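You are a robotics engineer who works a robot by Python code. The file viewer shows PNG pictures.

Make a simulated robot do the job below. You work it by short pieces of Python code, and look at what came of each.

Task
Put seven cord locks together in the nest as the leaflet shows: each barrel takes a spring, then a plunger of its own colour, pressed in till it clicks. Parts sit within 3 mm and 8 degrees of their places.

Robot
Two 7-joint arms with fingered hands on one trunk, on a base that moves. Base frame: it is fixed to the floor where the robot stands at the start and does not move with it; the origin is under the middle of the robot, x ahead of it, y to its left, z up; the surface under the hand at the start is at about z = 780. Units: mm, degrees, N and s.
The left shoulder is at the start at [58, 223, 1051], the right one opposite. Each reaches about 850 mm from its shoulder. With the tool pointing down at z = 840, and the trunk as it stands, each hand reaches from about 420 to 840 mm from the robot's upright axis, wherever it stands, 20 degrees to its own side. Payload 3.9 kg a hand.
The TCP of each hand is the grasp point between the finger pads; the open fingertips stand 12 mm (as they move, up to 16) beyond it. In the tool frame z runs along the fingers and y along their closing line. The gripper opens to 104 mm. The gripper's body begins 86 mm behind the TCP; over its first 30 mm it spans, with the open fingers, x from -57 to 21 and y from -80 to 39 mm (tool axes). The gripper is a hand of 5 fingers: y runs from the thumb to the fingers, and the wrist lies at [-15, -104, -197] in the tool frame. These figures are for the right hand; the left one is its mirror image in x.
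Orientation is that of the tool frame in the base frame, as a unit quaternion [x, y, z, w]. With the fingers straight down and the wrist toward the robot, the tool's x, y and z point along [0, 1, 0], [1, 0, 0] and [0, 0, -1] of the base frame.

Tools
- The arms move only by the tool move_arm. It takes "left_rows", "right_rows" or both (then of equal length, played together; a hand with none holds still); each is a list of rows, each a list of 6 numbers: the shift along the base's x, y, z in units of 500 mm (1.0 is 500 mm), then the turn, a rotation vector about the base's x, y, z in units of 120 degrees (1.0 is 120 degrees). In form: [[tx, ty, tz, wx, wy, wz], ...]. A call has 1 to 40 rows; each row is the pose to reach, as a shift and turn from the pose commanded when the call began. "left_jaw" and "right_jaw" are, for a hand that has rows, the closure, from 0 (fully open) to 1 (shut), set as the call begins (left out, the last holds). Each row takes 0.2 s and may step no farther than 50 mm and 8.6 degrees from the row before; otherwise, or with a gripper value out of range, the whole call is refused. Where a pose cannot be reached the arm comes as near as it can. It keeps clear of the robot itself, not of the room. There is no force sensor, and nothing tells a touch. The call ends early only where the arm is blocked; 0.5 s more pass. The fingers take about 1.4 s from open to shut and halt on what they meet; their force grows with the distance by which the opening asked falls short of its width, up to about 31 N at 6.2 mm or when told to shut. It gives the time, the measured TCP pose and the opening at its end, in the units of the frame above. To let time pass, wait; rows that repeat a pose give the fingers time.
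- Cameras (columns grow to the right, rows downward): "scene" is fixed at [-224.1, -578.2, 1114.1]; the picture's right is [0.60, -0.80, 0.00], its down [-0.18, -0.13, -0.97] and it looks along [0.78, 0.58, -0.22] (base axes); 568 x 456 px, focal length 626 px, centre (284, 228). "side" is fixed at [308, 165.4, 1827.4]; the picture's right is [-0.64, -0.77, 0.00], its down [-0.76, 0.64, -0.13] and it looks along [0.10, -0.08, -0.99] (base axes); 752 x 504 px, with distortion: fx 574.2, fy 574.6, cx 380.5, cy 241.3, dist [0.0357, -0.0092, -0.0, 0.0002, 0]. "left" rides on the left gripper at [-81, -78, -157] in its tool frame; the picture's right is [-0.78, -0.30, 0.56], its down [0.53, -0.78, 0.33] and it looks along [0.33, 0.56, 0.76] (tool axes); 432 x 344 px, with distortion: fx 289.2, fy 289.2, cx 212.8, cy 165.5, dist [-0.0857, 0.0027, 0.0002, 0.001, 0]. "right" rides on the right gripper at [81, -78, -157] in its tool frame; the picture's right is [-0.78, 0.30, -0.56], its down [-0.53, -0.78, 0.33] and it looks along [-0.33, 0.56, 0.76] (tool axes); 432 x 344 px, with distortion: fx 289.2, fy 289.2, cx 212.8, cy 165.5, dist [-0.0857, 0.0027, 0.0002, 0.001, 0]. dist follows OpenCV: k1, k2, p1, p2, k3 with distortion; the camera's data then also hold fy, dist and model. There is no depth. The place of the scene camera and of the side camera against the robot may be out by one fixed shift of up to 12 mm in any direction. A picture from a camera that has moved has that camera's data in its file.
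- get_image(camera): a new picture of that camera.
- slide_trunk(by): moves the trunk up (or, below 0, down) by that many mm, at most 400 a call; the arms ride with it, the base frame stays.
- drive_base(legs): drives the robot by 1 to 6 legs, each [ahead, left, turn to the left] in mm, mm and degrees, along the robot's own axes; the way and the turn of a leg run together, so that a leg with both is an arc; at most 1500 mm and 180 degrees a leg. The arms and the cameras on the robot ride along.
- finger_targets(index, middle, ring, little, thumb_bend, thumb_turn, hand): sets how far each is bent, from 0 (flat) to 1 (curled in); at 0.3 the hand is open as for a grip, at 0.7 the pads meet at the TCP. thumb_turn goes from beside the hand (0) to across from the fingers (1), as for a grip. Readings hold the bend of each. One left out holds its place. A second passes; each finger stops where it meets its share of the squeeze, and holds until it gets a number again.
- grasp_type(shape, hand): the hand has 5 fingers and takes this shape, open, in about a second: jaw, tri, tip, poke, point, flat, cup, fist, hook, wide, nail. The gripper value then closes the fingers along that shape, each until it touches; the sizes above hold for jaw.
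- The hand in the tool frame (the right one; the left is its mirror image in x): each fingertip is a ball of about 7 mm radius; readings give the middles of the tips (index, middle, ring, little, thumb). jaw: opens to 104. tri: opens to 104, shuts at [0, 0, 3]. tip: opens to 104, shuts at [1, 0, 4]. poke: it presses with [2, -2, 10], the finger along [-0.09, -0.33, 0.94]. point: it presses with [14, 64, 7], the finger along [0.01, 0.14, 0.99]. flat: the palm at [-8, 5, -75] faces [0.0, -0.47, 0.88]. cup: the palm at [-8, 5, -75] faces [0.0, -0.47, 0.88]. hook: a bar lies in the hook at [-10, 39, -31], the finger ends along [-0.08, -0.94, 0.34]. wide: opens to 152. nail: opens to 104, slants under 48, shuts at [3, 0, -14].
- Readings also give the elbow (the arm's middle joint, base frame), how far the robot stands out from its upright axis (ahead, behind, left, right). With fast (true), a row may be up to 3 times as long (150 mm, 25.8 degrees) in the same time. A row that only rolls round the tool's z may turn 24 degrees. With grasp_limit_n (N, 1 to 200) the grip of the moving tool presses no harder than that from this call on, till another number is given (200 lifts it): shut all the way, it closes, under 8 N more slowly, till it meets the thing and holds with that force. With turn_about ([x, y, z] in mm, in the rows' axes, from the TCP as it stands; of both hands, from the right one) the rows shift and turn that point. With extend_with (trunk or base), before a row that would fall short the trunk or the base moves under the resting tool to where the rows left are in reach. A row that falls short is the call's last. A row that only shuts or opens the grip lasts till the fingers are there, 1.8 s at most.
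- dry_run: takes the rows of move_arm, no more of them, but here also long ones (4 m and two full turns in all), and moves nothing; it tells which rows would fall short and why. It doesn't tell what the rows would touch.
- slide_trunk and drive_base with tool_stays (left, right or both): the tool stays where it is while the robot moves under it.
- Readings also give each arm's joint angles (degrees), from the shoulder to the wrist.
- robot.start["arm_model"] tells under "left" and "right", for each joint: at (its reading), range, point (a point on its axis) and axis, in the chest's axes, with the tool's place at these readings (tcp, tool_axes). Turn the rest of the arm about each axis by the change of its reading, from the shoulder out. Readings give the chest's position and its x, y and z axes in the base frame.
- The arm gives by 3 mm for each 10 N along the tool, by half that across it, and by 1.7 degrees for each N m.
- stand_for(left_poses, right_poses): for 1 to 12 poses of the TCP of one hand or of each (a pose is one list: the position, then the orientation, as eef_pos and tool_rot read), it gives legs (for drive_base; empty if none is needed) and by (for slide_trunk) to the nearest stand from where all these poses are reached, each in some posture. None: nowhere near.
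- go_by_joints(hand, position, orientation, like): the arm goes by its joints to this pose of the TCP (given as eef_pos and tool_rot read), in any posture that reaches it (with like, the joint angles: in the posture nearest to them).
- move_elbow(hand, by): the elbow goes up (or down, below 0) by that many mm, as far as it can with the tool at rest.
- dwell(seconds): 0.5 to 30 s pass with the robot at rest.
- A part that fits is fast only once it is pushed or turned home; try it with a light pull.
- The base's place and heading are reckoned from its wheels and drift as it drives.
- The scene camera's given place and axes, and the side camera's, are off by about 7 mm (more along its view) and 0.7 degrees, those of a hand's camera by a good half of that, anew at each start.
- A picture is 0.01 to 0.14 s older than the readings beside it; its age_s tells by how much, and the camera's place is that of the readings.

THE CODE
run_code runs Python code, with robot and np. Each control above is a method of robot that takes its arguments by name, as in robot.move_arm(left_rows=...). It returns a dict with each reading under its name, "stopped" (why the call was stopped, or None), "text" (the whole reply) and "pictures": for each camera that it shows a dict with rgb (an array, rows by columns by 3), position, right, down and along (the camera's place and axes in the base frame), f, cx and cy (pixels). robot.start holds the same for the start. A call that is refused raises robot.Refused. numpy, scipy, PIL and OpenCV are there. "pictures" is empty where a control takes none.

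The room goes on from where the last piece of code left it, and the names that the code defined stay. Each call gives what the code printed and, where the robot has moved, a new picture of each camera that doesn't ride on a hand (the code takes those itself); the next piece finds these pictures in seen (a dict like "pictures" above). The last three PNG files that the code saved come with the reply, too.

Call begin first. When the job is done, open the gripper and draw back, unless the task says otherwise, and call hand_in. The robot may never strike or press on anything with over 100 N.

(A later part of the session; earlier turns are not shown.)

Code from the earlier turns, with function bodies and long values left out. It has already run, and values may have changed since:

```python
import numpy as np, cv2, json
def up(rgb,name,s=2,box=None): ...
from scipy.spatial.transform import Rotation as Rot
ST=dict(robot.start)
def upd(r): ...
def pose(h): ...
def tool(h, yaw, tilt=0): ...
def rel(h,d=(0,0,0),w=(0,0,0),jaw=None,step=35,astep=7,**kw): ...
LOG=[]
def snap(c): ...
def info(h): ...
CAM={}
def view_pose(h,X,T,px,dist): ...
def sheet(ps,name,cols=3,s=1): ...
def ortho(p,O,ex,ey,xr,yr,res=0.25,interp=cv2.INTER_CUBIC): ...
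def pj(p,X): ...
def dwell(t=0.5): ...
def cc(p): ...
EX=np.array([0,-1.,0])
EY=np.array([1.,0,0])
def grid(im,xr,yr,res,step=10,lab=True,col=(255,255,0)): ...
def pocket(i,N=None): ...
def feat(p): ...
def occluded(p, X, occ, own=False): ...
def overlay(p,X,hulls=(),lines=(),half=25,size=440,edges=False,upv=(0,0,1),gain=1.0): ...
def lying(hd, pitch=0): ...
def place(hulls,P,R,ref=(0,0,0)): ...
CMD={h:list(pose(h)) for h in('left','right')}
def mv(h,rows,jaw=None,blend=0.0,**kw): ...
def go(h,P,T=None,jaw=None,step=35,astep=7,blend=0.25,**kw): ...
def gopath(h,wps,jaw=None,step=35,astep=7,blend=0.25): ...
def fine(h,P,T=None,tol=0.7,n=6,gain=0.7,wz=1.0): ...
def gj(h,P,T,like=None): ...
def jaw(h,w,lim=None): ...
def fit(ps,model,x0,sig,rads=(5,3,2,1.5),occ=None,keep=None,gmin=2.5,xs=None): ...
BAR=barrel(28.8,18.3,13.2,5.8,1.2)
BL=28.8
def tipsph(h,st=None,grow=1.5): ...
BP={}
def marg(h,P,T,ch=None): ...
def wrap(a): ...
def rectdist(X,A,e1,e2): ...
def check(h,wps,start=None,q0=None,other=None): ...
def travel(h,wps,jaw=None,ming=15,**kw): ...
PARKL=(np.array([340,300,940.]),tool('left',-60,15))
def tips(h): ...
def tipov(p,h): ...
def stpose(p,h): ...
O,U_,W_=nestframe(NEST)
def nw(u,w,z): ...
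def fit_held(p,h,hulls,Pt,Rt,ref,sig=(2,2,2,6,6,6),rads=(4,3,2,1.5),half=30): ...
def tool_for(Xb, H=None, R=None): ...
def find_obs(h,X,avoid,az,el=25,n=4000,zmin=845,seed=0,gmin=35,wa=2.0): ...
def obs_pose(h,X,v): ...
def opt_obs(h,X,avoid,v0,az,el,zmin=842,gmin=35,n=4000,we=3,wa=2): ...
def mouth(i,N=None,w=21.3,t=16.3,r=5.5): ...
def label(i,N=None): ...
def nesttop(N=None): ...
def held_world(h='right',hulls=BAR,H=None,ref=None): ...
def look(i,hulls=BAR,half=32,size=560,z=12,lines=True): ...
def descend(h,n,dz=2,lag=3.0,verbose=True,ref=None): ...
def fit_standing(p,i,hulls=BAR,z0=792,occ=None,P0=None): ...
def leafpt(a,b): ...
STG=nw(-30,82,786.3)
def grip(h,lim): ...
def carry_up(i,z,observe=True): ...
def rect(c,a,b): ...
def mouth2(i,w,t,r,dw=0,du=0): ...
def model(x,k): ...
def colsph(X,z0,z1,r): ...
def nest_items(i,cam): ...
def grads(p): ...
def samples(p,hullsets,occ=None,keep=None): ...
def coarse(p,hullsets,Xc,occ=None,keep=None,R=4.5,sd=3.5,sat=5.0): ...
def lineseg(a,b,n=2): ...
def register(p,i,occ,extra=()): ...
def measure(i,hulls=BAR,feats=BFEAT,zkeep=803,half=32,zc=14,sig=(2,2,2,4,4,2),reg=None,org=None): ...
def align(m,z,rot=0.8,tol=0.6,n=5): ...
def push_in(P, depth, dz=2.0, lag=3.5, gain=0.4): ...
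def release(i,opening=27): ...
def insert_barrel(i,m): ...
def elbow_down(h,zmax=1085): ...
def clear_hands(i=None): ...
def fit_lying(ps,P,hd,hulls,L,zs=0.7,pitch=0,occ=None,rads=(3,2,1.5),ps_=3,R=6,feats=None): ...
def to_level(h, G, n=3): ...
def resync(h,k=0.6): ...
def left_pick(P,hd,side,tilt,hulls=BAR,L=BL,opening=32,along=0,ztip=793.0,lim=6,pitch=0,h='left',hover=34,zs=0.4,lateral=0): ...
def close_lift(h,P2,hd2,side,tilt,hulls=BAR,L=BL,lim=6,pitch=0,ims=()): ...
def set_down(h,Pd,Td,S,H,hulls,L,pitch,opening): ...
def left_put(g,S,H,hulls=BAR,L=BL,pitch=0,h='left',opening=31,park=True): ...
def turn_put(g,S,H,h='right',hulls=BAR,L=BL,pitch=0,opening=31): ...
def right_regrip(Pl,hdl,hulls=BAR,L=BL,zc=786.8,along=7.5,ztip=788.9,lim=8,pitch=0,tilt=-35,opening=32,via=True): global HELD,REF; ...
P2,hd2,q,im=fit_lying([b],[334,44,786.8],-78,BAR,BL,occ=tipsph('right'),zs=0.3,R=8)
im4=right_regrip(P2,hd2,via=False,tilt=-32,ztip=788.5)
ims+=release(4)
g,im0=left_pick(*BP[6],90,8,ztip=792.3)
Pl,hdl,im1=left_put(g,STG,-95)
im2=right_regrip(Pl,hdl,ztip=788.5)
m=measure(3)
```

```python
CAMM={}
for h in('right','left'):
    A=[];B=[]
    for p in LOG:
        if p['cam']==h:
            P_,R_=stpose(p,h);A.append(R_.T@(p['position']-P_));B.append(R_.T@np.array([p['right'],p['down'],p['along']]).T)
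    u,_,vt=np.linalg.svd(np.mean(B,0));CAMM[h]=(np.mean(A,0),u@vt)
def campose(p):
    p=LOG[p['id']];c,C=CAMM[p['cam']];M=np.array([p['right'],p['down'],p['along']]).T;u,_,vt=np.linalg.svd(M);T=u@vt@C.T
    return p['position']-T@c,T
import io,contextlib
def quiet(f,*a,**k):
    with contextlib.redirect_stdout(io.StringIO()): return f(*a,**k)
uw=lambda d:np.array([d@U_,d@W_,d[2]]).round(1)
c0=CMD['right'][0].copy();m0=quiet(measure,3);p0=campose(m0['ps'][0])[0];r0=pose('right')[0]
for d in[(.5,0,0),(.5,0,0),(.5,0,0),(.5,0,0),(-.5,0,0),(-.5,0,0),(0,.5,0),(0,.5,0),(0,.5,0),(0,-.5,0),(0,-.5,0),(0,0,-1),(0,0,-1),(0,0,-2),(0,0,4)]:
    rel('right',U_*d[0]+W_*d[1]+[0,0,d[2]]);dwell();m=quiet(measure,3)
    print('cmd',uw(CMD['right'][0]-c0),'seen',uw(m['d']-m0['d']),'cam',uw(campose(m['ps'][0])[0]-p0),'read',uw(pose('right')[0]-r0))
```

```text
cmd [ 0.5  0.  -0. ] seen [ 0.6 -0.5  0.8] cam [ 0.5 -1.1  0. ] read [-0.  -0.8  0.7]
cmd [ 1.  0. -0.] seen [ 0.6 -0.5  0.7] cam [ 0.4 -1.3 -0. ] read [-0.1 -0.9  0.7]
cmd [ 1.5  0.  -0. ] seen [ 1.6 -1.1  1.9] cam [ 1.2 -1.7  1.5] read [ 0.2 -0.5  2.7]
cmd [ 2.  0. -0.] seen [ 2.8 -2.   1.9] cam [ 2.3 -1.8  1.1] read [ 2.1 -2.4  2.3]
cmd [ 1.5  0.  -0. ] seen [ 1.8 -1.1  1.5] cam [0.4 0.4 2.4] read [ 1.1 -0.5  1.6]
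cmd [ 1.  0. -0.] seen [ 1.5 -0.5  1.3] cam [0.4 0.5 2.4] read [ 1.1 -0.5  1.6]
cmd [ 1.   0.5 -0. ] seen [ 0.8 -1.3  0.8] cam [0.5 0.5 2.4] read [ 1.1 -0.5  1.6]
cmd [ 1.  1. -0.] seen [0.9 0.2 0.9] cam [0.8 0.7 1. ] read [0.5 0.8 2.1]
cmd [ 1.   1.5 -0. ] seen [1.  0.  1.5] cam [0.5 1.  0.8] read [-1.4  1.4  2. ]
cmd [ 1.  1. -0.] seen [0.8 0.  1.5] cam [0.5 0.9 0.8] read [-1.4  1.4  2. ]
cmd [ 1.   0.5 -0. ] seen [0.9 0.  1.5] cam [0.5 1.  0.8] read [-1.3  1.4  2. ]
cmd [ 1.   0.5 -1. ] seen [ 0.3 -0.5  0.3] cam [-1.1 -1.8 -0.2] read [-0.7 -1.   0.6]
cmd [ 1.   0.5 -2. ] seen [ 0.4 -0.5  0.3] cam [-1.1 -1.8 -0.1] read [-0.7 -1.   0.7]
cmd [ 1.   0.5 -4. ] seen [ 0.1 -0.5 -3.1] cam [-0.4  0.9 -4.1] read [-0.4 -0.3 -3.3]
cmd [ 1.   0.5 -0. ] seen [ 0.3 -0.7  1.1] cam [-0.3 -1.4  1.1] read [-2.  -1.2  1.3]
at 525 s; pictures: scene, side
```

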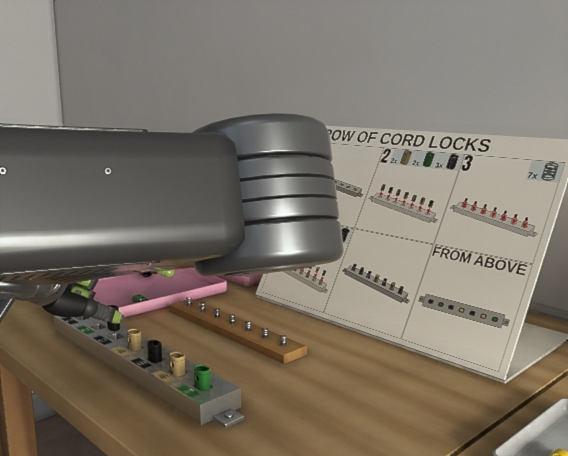

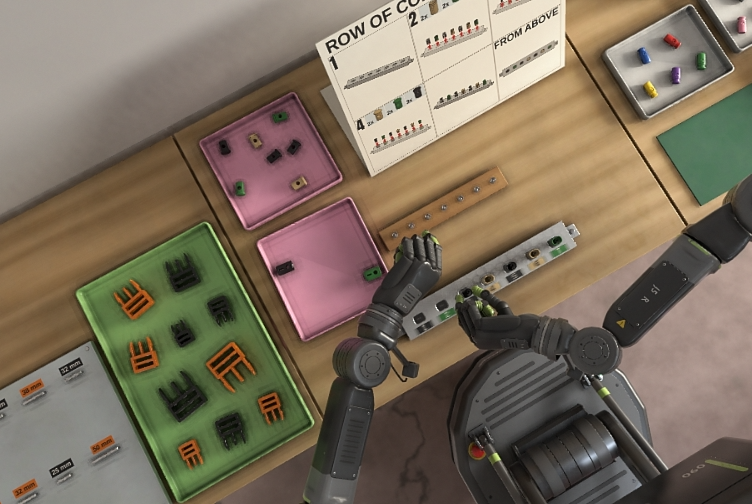

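```python
def align(m,z,rot=0.8,gain=1.0):
    w=m['w']*rot;Rw=Rot.from_rotvec(w,degrees=True).as_matrix();r=m['P']-m['bot']
    d=-m['d']*[gain,gain,1]+[0,0,z]+(Rw@r-r)
    rel('right',d,w,step=4,astep=2.5);dwell()
def push_in(depth,dz=2.0,lag=4.0,h='right'):
    p0=pose(h)[0];c0=CMD[h][0][2];b=np.clip(p0[2]-c0,-1,1)*0.5
    while CMD[h][0][2]>c0-depth+0.05:
        rel(h,[0,0,-min(dz,CMD[h][0][2]-(c0-depth))]);d=pose(h)[0]-p0;l=d[2]-(CMD[h][0][2]-c0)+b
        print('(%.1f %.1f %.1f|%.1f)'%(d@U_,d@W_,d[2],l),end=' ')
        if l>lag: print('lag!');return False
    print();return True
def insert_barrel(i,m):
    for k in range(5):
        m['w'][2]*=0.5
        align(m,3.0,rot=0.8 if k==0 else (0.5 if np.abs(m['w']).max()>1.5 else 0),gain=1 if k==0 else 0.8);m=measure(i)
        if np.hypot(m['d']@U_,m['d']@W_)<1.0 and np.abs(m['w'][:2]).max()<2.5:break
    else:
        sheet(m['ims'],'a.png',2,1.2);raise RuntimeError('not aligned')
    ok=push_in(m['d'][2]+9.7);depth=m['P'][2]-pose('right')[0][2]-m['d'][2];print('depth',depth)
    a,b,im=look(i)
    if depth<6.5: sheet(m['ims']+im,'a.png',2,1.2);raise RuntimeError('not in')
    return m['ims']+im
ims=insert_barrel(3,m);ims+=release(3)
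sheet(ims,'a.png',3,0.9)
clear_hands()
P,hd=BP[7];P[2]=790;T=tool('left',hd+90,0)
travel('left',[(P+[5,15,90],T),(P+[5,15,42],T)],jaw=1-30/104);dwell();a=cc(snap('left'))
P,hd,q,im=fit_lying([a],P,hd,BAR,BL,zs=0.3,occ=tipsph('left'));print(P,hd,q['n'],q['med']);BP[7]=(P,hd)
im2=grid(ortho(a,[P[0],P[1],796.4],EX,EY,(-50,50),(-50,50),100/440),(-50,50),(-50,50),100/440)
sheet(im+[im2[:440,:440]],'b.png',2,1.5)
```

```text
right shift [ 1.89 -1.43 -0.18] 150 0.25 | left shift [ 7.53 11.34 -0.11] 28 0.16 | 
 bottom u 0.8 w -1.3 z 2.2; turn needed about u 0.8 w -0.2 z -0.3; dz -0.8 76 0.15
right shift [ 1.11 -0.16 -0.2 ] 163 0.29 | left shift [1.39 0.69 0.04] 49 0.37 | 
 bottom u -0.7 w 0.4 z 3.0; turn needed about u 0.3 w -0.3 z -0.8; dz 0.7 93 0.18
(0.1 -1.2 -1.0|0.5) (1.5 -0.4 -3.7|-0.2) (1.4 -1.4 -5.3|0.2) (1.0 -0.7 -5.9|1.6) (0.7 -1.0 -9.3|0.2) (1.0 -1.3 -10.0|1.5) (0.5 -0.9 -11.4|0.9) 
depth 8.366327700324518
stands [ 1.16  0.07 -9.38] 35 0.1
stands [ -0.91  -1.77 -10.3 ] 38 0.24
[372.17 136.47 789.89] -107.15602757317649 83 0.25
at 546 s; pictures: scene, side, a.png, b.png
```

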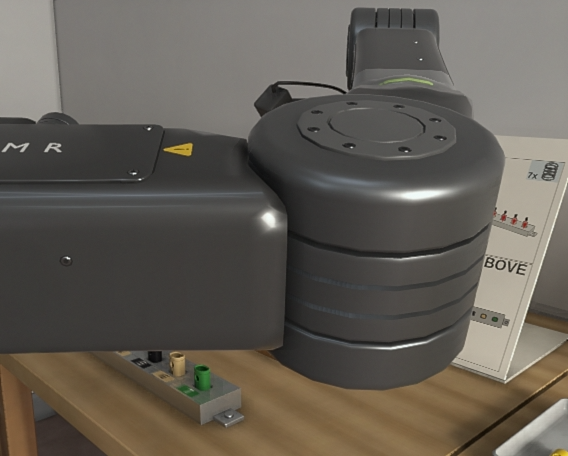

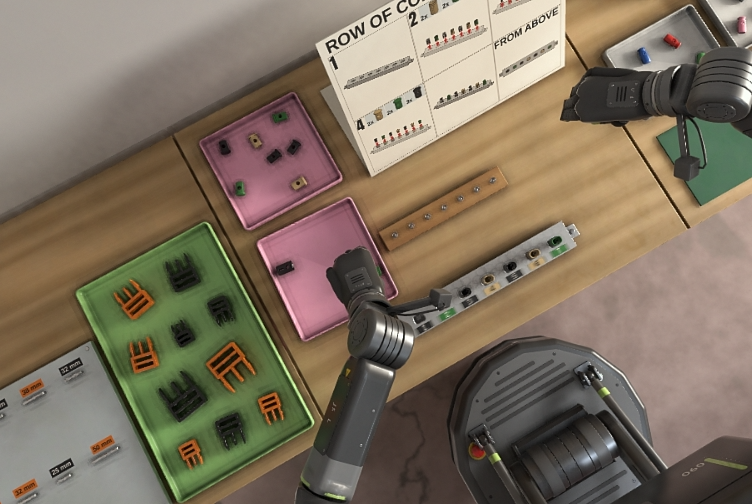

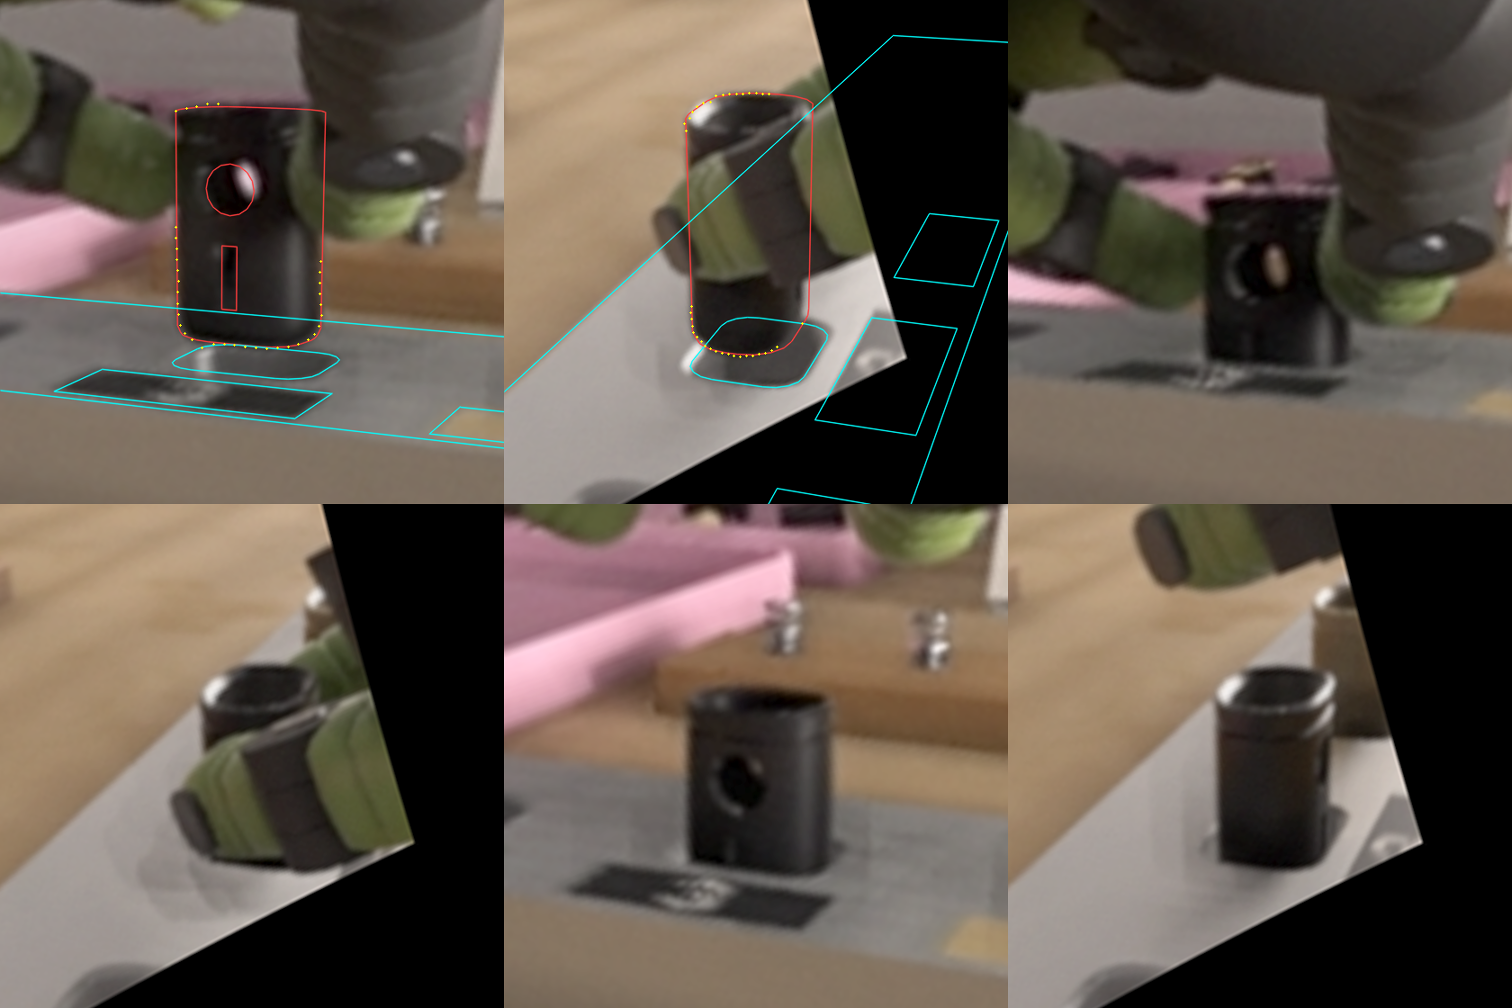

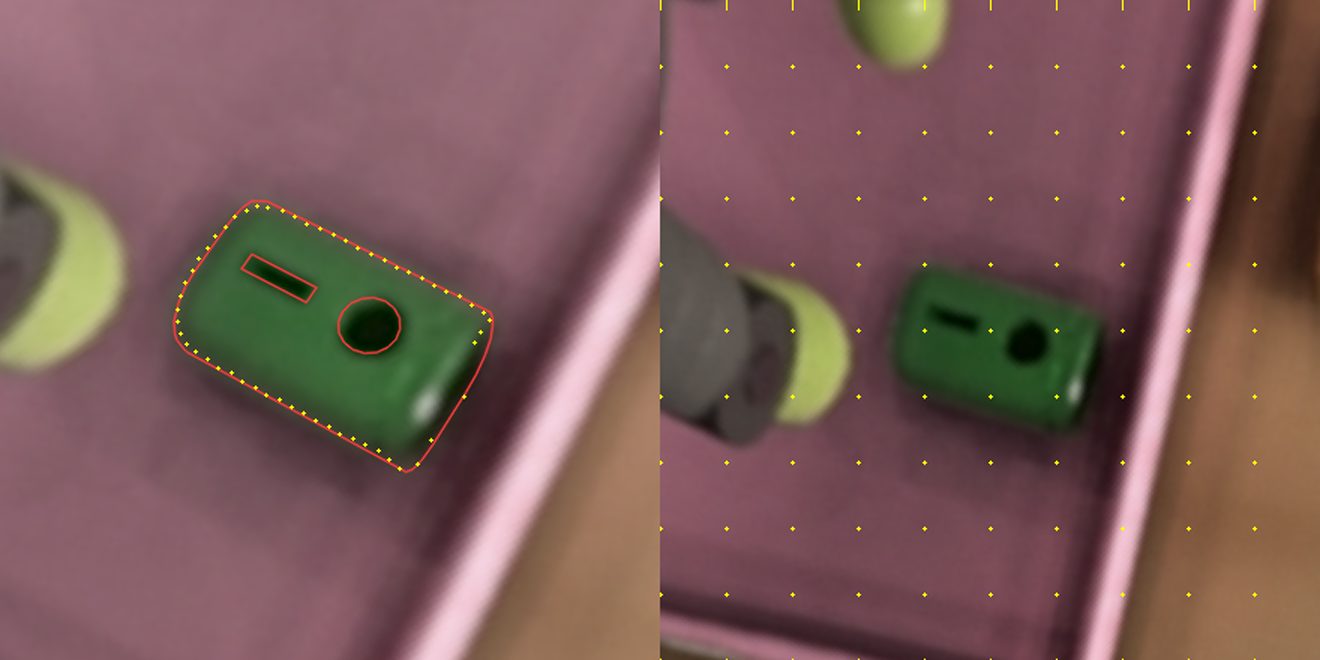

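```python
_register=register
LASTSH={}
def register(p,i,occ,extra=()):
    r,x,q,its=_register(p,i,occ,extra);key=(p['cam'],i)
    if np.linalg.norm(x)>5 or (key in LASTSH and p['cam']=='left' and np.linalg.norm(x-LASTSH[key][1])>2.5 and q['n']<45):
        print('[registration rejected]',x,end=' ')
        r=dict(p);sh=LASTSH[key][0] if key in LASTSH else np.zeros(3);r['position']=p['position']+sh
    else: LASTSH[key]=(r['position']-p['position'],x)
    return r,x,q,its
g,im0=left_pick(*BP[7],90,5,ztip=792.3,opening=30,along=-1);dwell(1);print(ST['left_width'])
Pl,hdl,im1=left_put(g,STG,-95)
im2=right_regrip(Pl,hdl,ztip=788.5);dwell(1);print(ST['right_width'])
sheet(im0+im1+im2,'a.png',5,0.8)
carry_up(2,9);m=measure(2);sheet(m['ims'],'b.png',2,1.2);info('right')
```

```text
seen [371.63 137.33 789.55] -107.3 92 0.26
at [-0.72 -1.35  0.61] [791.97 793.58] lag 0.6
held 14.6 14.6 [-2.06 -0.98  7.51] [ 0.08 -1.96  0.68] 35 0.16
13.9
put [-1.19  0.43 -0.15] 15.0
lies [319.08   4.87 786.08] -95.4 93 0.24
seen [319.93   7.44 786.91] -95.6 88 0.2
at [-1.1  -1.93  0.33] [788.67 789.4 ] lag 0.3
held 14.7 14.7 [ 1.28 -3.02  6.44] [-0.09 -4.17  0.7 ] 43 0.18
14.7
right shift [ 0.84 -1.47 -0.53] 204 0.21 | left shift [ 1.71 -1.09  0.18] 58 0.19 | 
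 bottom u -3.4 w -1.5 z 11.6; turn needed about u 2.4 w 0.1 z -1.4; dz 0.2 112 0.24
right pos [247.1, 86.2, 837.7] q [96.1, 9.6, -102.8, 114.3, 20.4, -61.0, 21.9] w 15.6 tips [0.6, 13.7, 3.6] [-0.1, -15.2, 2.7] elbow [94.4, -287.0, 1035.0]
at 591 s; pictures: scene, side, a.png, b.png
```

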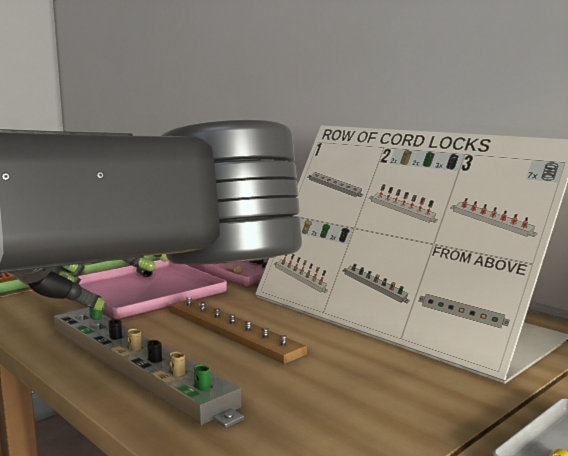

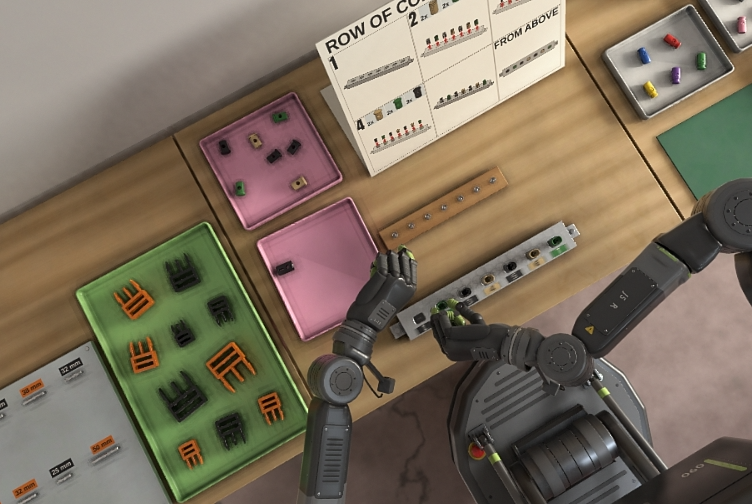

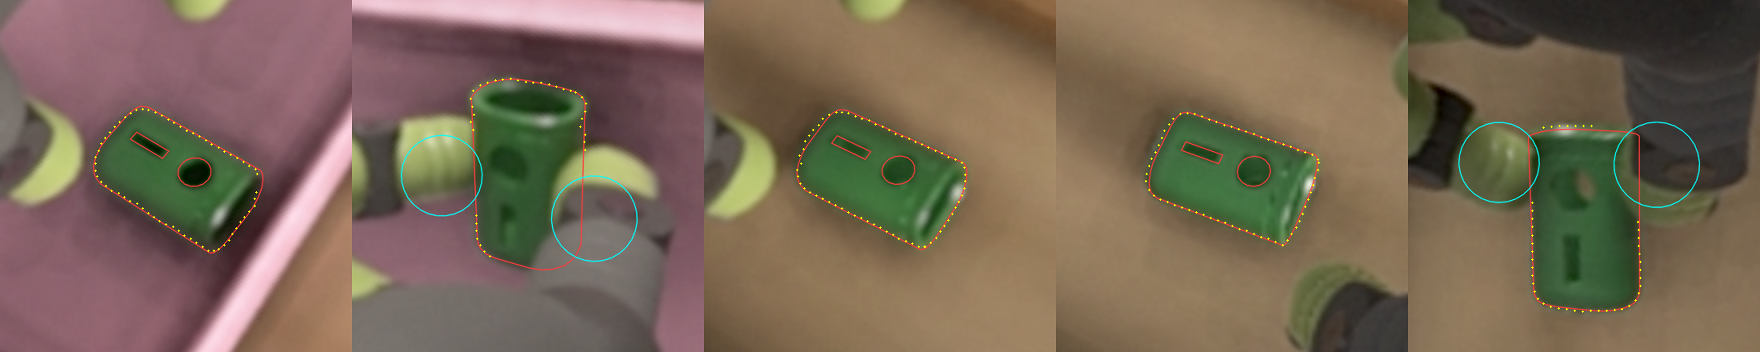

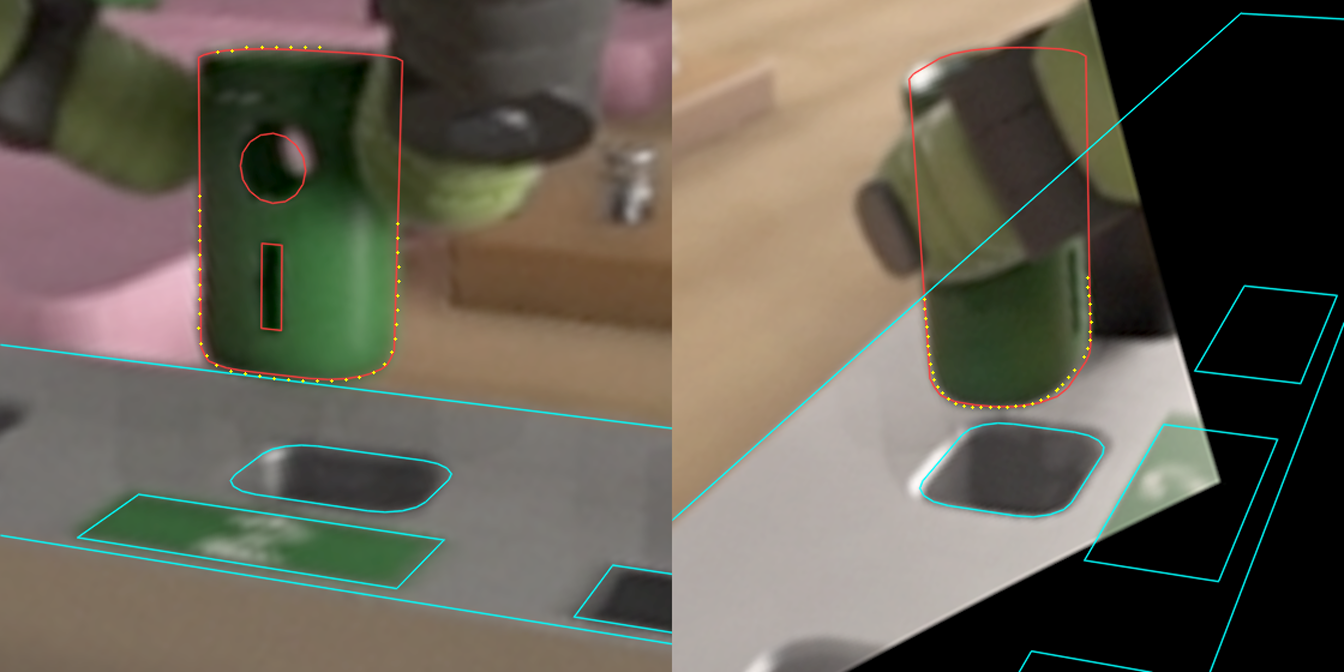

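```python
ims=insert_barrel(2,m);ims+=release(2)
sheet(ims,'a.png',3,0.8)
clear_hands()
BP[1][0][2]=790
g,im0=left_pick(*BP[1],90,8,ztip=792.3,opening=31,along=1);dwell(1);print(ST['left_width'])
sheet(im0,'b.png',2,1)
```

```text
right shift [-0.16 -0.74 -0.48] 178 0.24 | left shift [ 1.66 -1.15  0.1 ] 45 0.16 | 
 bottom u 0.9 w 0.4 z 4.5; turn needed about u 1.6 w 0.8 z -3.7; dz 0.3 106 0.17
(-0.3 -0.9 -0.9|1.5) (-0.4 0.1 -4.6|-0.2) (1.6 2.0 -5.4|1.0) (1.9 0.7 -7.5|0.9) (2.1 -0.1 -9.6|0.8) (1.0 -0.7 -12.3|0.1) (-0.3 0.7 -13.9|0.5) (-0.2 0.4 -14.1|0.4) 
depth 9.649437094801442
stands [ 0.43 -0.75 -9.04] 35 0.1
stands [ 0.4  -3.24 -9.21] 53 0.24
seen [479.83 252.26 789.62] -107.8 89 0.23
at [ 1.95 -2.19  1.03] [794.21 794.21] lag 1.0
held 11.6 11.5 [ 1.7  -1.15  8.63] [ 1.92  0.04 -1.2 ] 30 0.14
11.5
at 622 s; pictures: scene, side, a.png, b.png
```

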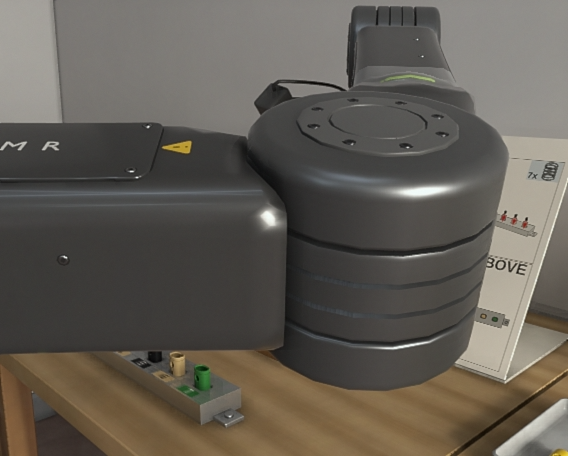

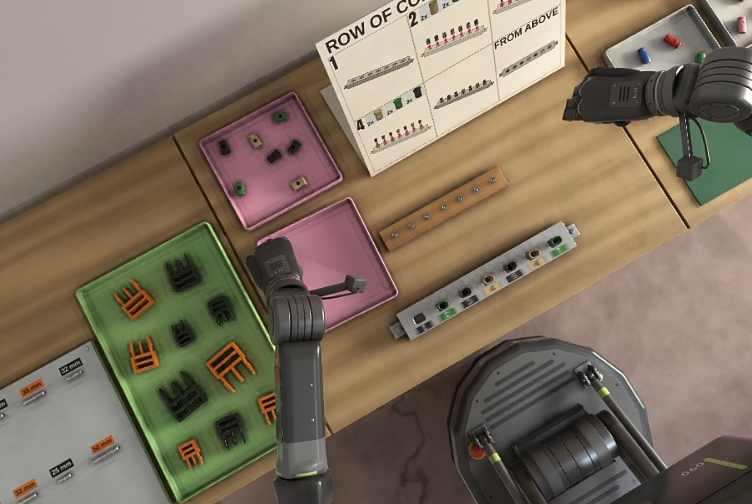

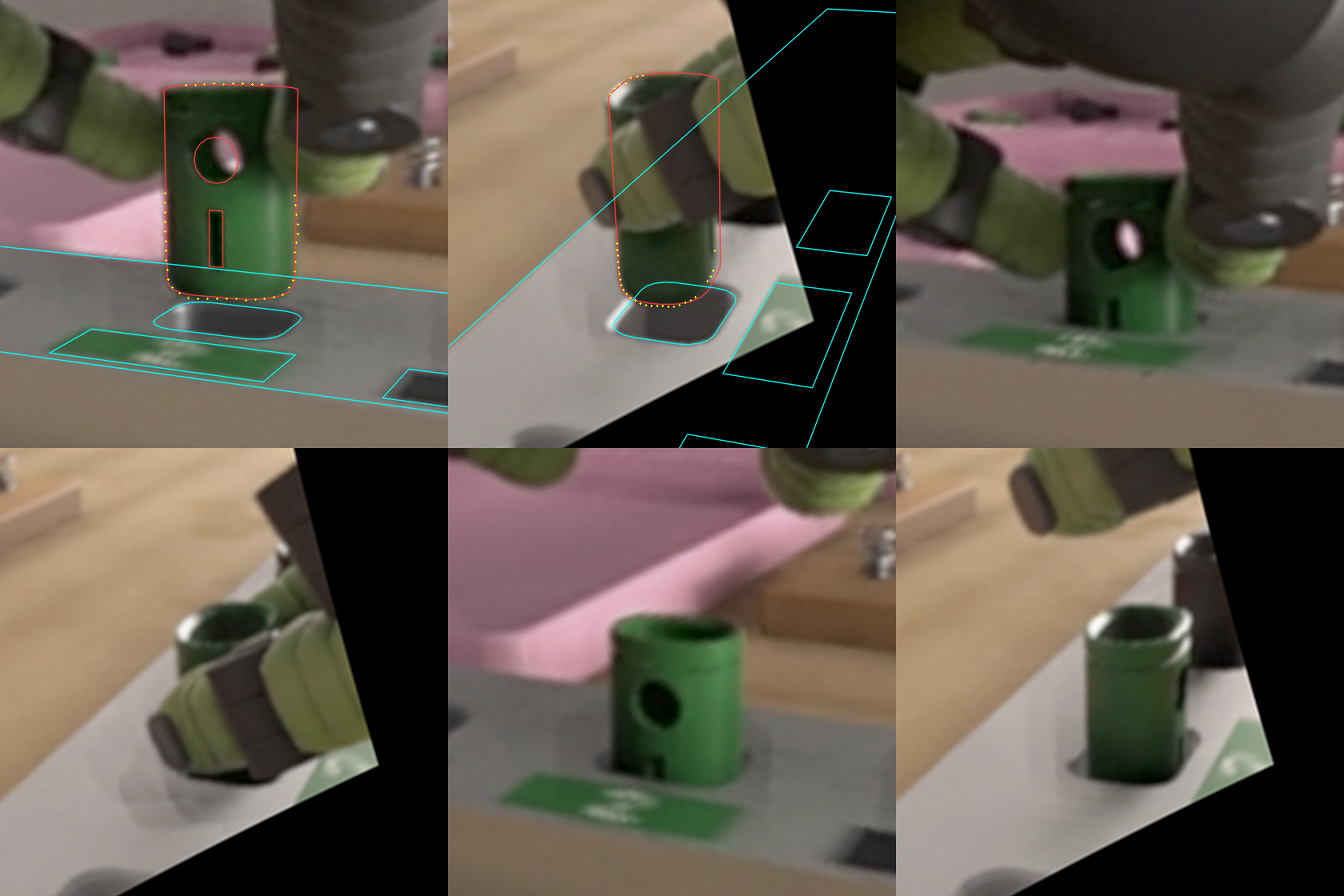

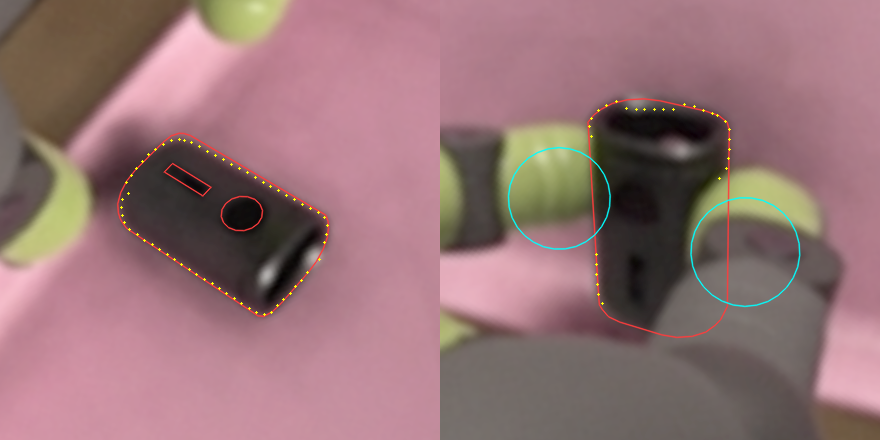

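```python
rel('left',[-12,-25,0],step=10);rel('left',[0,0,-11],step=3);jaw('left',31);dwell();print(pose('left')[0],tips('left')[:,2])
rel('left',[0,0,-2.0]);dwell();print(pose('left')[0],tips('left')[:,2],CMD['left'][0])
a=cc(snap('left'));P2,hd2,q,im=fit_lying([a],BP[1][0]+[-12,-25,0],g['hd'],BAR,BL,zs=0.3,occ=tipsph('left'));print(P2,hd2,q['n'],q['med'])
g,im0=close_lift('left',P2,hd2,90,8,ims=im);dwell(2);print(ST['left_width'])
sheet(im0,'b.png',2,1)
```

```text
[469.4 225.5 795.1] [791.8  792.79]
[469.1 225.7 795.8] [791.11 792.67] [468.34 224.65 793.77]
[469.75 228.65 789.78] -104.30059644211738 86 0.2
held 11.7 12.7 [2.91 0.57 8.03] [ 0.64 -2.95  3.59] 30 0.08
12.7
at 634 s; pictures: scene, side, b.png
```

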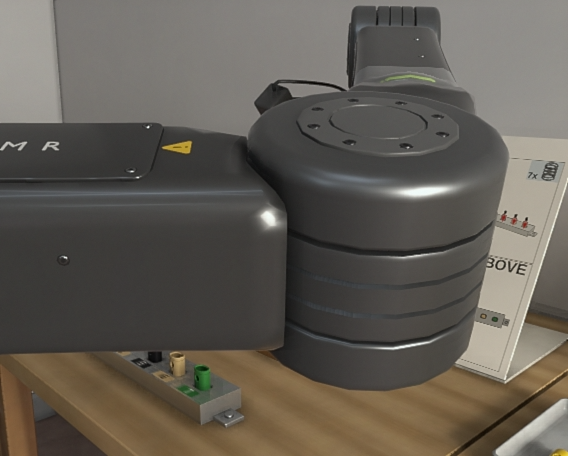

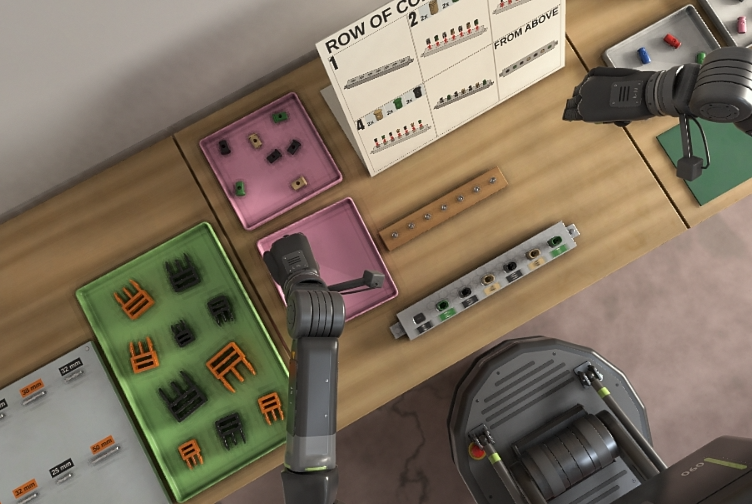

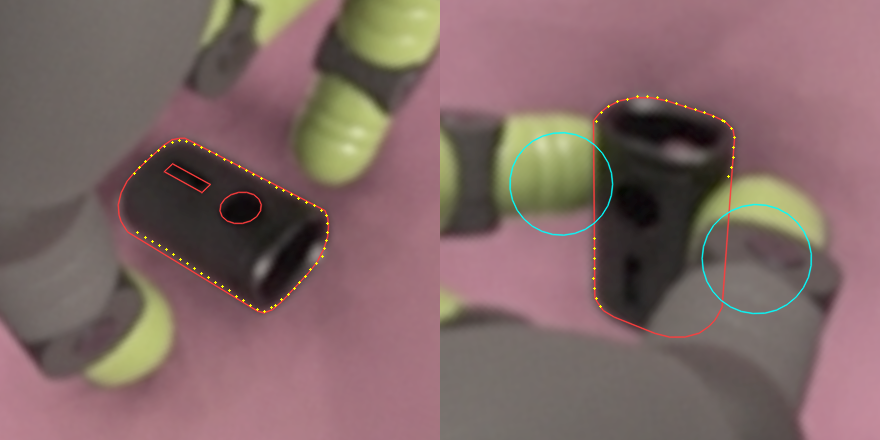

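```python
Pl,hdl,im1=left_put(g,STG,-95)
im2=right_regrip(Pl,hdl,ztip=788.5);dwell(1);print(ST['right_width'])
sheet(im1+im2,'a.png',3,0.9)
carry_up(1,9);m=measure(1);sheet(m['ims'],'b.png',2,1.2);info('right')
```

```text
put [ 1.39  0.59 -0.61] 12.7
lies [320.04   5.09 785.86] -95.2 90 0.21
seen [320.52   6.99 786.73] -94.7 88 0.18
at [0.07 0.93 0.93] [788.92 789.93] lag 0.9
held 14.4 13.7 [-1.09 -3.14  7.7 ] [ 1.59 -1.5   0.39] 44 0.13
11.8
right shift [ 0.99 -1.59 -0.04] 185 0.22 | left shift [2.43 0.57 1.03] 97 0.19 | 
 bottom u -3.0 w -1.8 z 10.4; turn needed about u 1.5 w -1.0 z -2.4; dz -0.3 109 0.12
right pos [252.8, 131.4, 836.4] q [97.4, 1.7, -105.1, 108.0, 18.6, -60.1, 24.9] w 13.2 tips [-0.6, 12.4, 3.2] [0.0, -16.4, 2.9] elbow [107.0, -244.0, 1042.5]
at 670 s; pictures: scene, side, a.png, b.png
```

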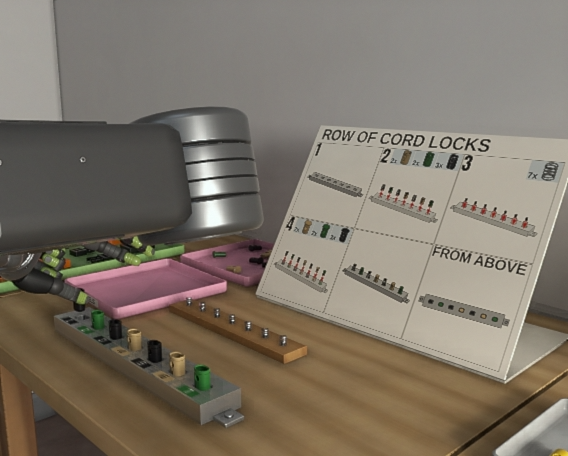

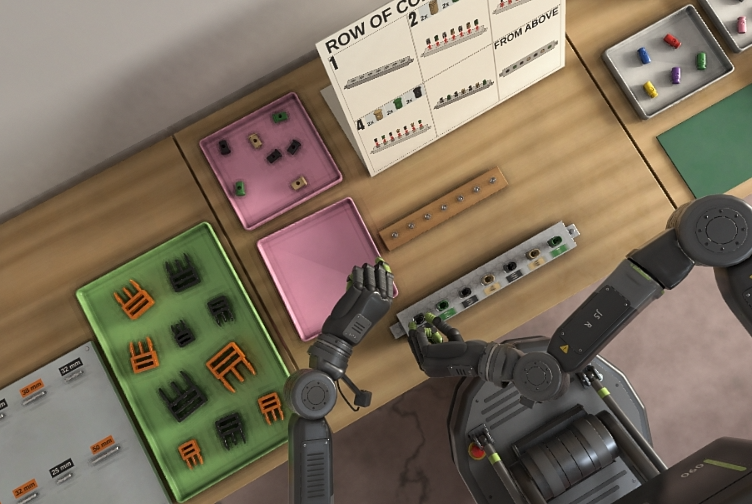

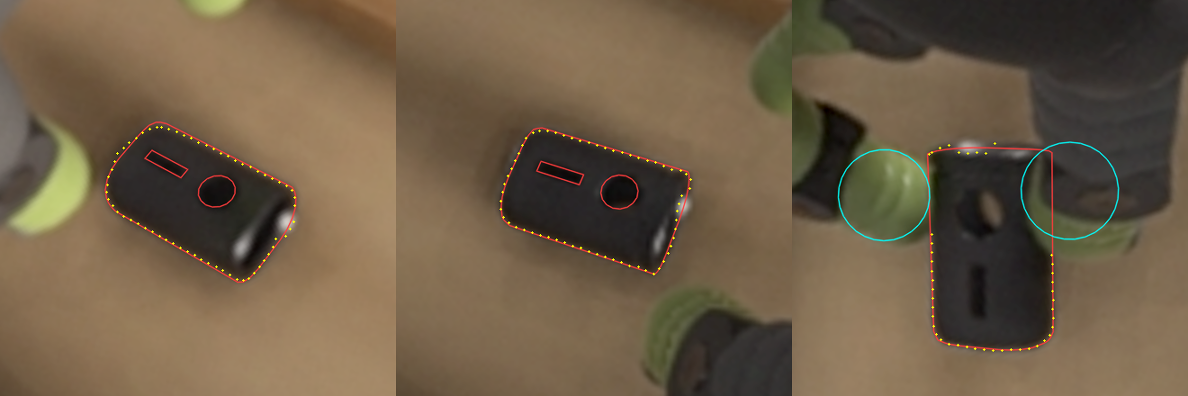

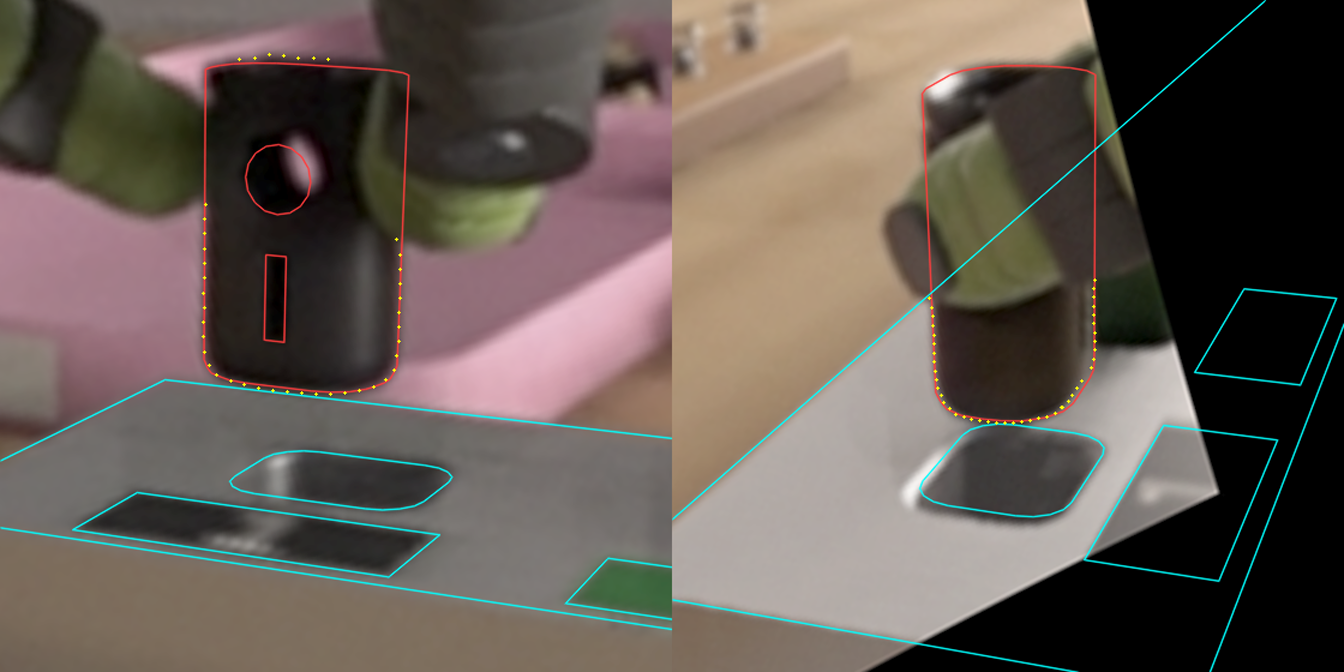

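```python
ims=insert_barrel(1,m);ims+=release(1)
sheet(ims,'a.png',3,0.8)
travel('left',[(CMD['left'][0]+[0,100,55],CMD['left'][1]),PARKL])
travel('right',[(CMD['right'][0]+[0,-10,60],CMD['right'][1])])
sv=[]
for X,T,px,d in[(np.array([385,0,800.]),tool('right',50,30),(110,140),185),(np.array([380,-70,800.]),tool('right',10,20),(110,120),200),(np.array([380,-30,800.]),tool('right',80,45),(80,230),170)]:
    P=view_pose('right',X,T,px,d);print(P,P+T@CAM['right'][0],check('right',[(P,T)]))
```

```text
right shift [ 0.98 -1.78 -0.08] 174 0.16 | left shift [2.36 0.67 0.93] 86 0.19 | 
 bottom u 0.2 w 1.4 z 3.5; turn needed about u -2.6 w -0.8 z -4.9; dz -0.8 99 0.16
right shift [ 0.85 -1.03  0.15] 168 0.23 | left shift [2.33 0.67 0.88] 84 0.18 | 
 bottom u -0.1 w -0.0 z 2.7; turn needed about u 0.1 w -0.1 z -4.8; dz -0.3 109 0.17
(1.3 0.5 -1.2|0.5) (1.7 -1.2 -1.8|1.9) (2.0 -0.0 -5.7|-0.0) (1.7 -0.1 -7.1|0.6) (0.7 -0.3 -8.7|1.0) (1.7 -0.2 -10.1|1.6) (1.6 -0.1 -10.1|2.0) 
depth 7.4182532840300155
stands [ 0.63  0.23 -9.04] 35 0.06
stands [  0.28  -3.12 -10.52] 51 0.26
[429.25 -52.4  844.49] [263.89 -15.99 938.94] {'hand': 126, 'leaf': 73, 'low': 132, 'marg': 29, 'ikerr': 0, 'cam': 421}
[ 365.67 -151.77  841.46] [265.65 -35.99 960.53] {'hand': 138, 'leaf': 99, 'low': 140, 'marg': 29, 'ikerr': 0, 'cam': 375}
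[428.7    3.19 854.07] [248.26 -44.59 906.45] {'hand': 122, 'leaf': 95, 'low': 101, 'marg': 30, 'ikerr': 0, 'cam': 417}
at 684 s; pictures: scene, side, a.png
```

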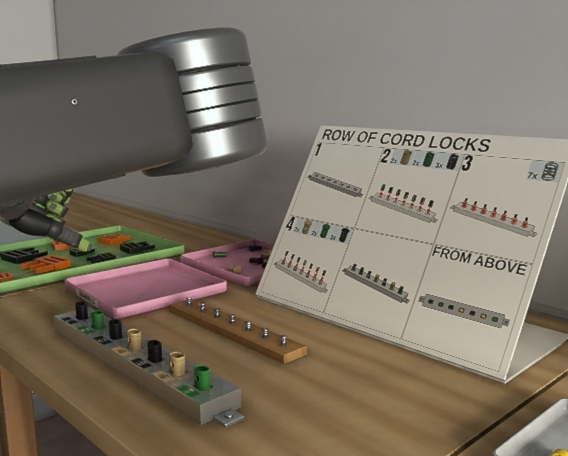

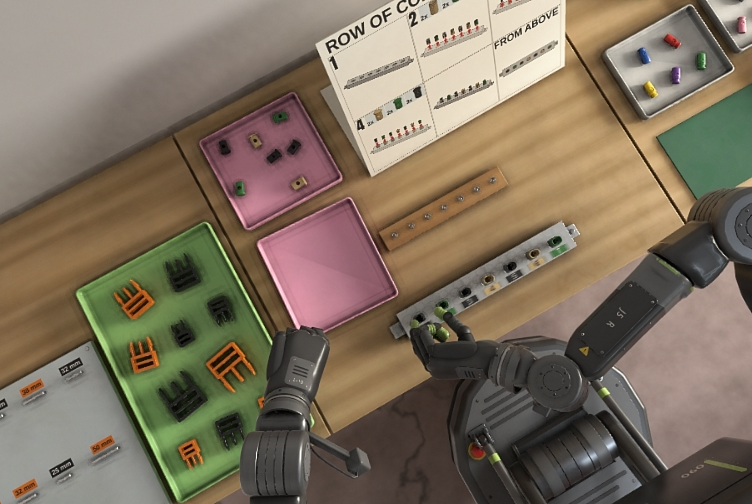

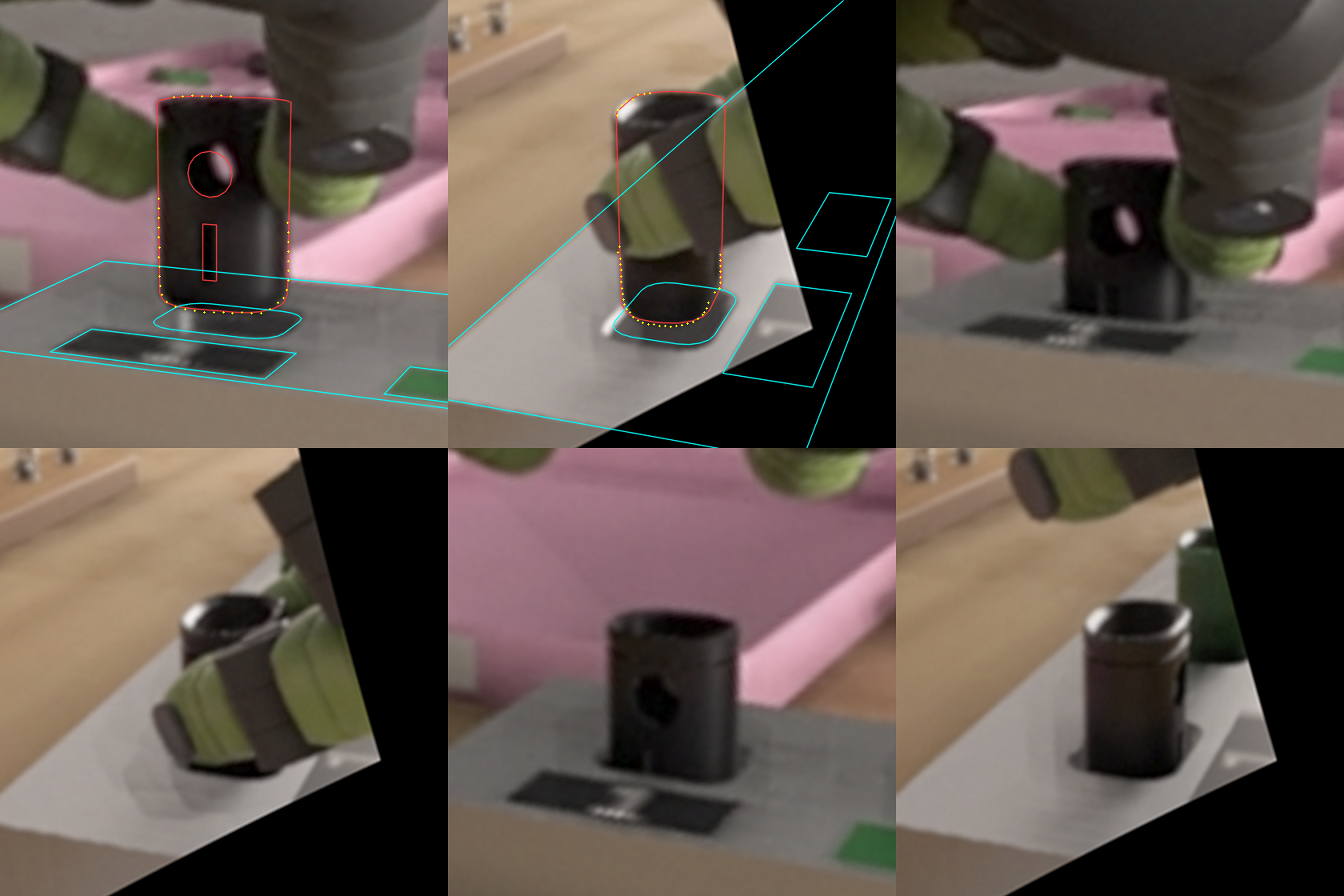

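```python
def down_pose(h,X,T,d):
    return np.array(X)+[0,0,d]-T@CAMM[h][0]
sv=[]
travel('right',[(np.array([330,40,910.]),tool('right',70,40))])
for X,T,px,d in[(np.array([380,-30,800.]),tool('right',80,45),(80,230),170),(np.array([385,0,800.]),tool('right',50,30),(110,140),185),(np.array([380,-70,800.]),tool('right',10,20),(110,120),200),(np.array([385,-10,800.]),tool('right',20,-15),(150,100),230)]:
    P=view_pose('right',X,T,px,d);P[2]=max(P[2],845)
    travel('right',[(P,T)]);dwell();sv.append(cc(snap('right')))
T=tool('right',45,10);P=down_pose('right',pocket(6)+[0,0,19],T,175);print(P)
travel('right',[(CMD['right'][0]+[0,0,40],CMD['right'][1]),(P,T)]);dwell();dv=cc(snap('right'));print(pj(dv,pocket(6)))
sheet(sv,'a.png',2,2)
im=ortho(dv,pocket(6)+[0,0,19],U_,W_,(-65,65),(-15,15),0.08);up((255*(im/255.)**0.6).astype(np.uint8),'b.png',1)
```

```text
[ 348.21 -121.23  855.27]
[[-44.71 254.01]]
at 696 s; pictures: scene, side, a.png, b.png
```

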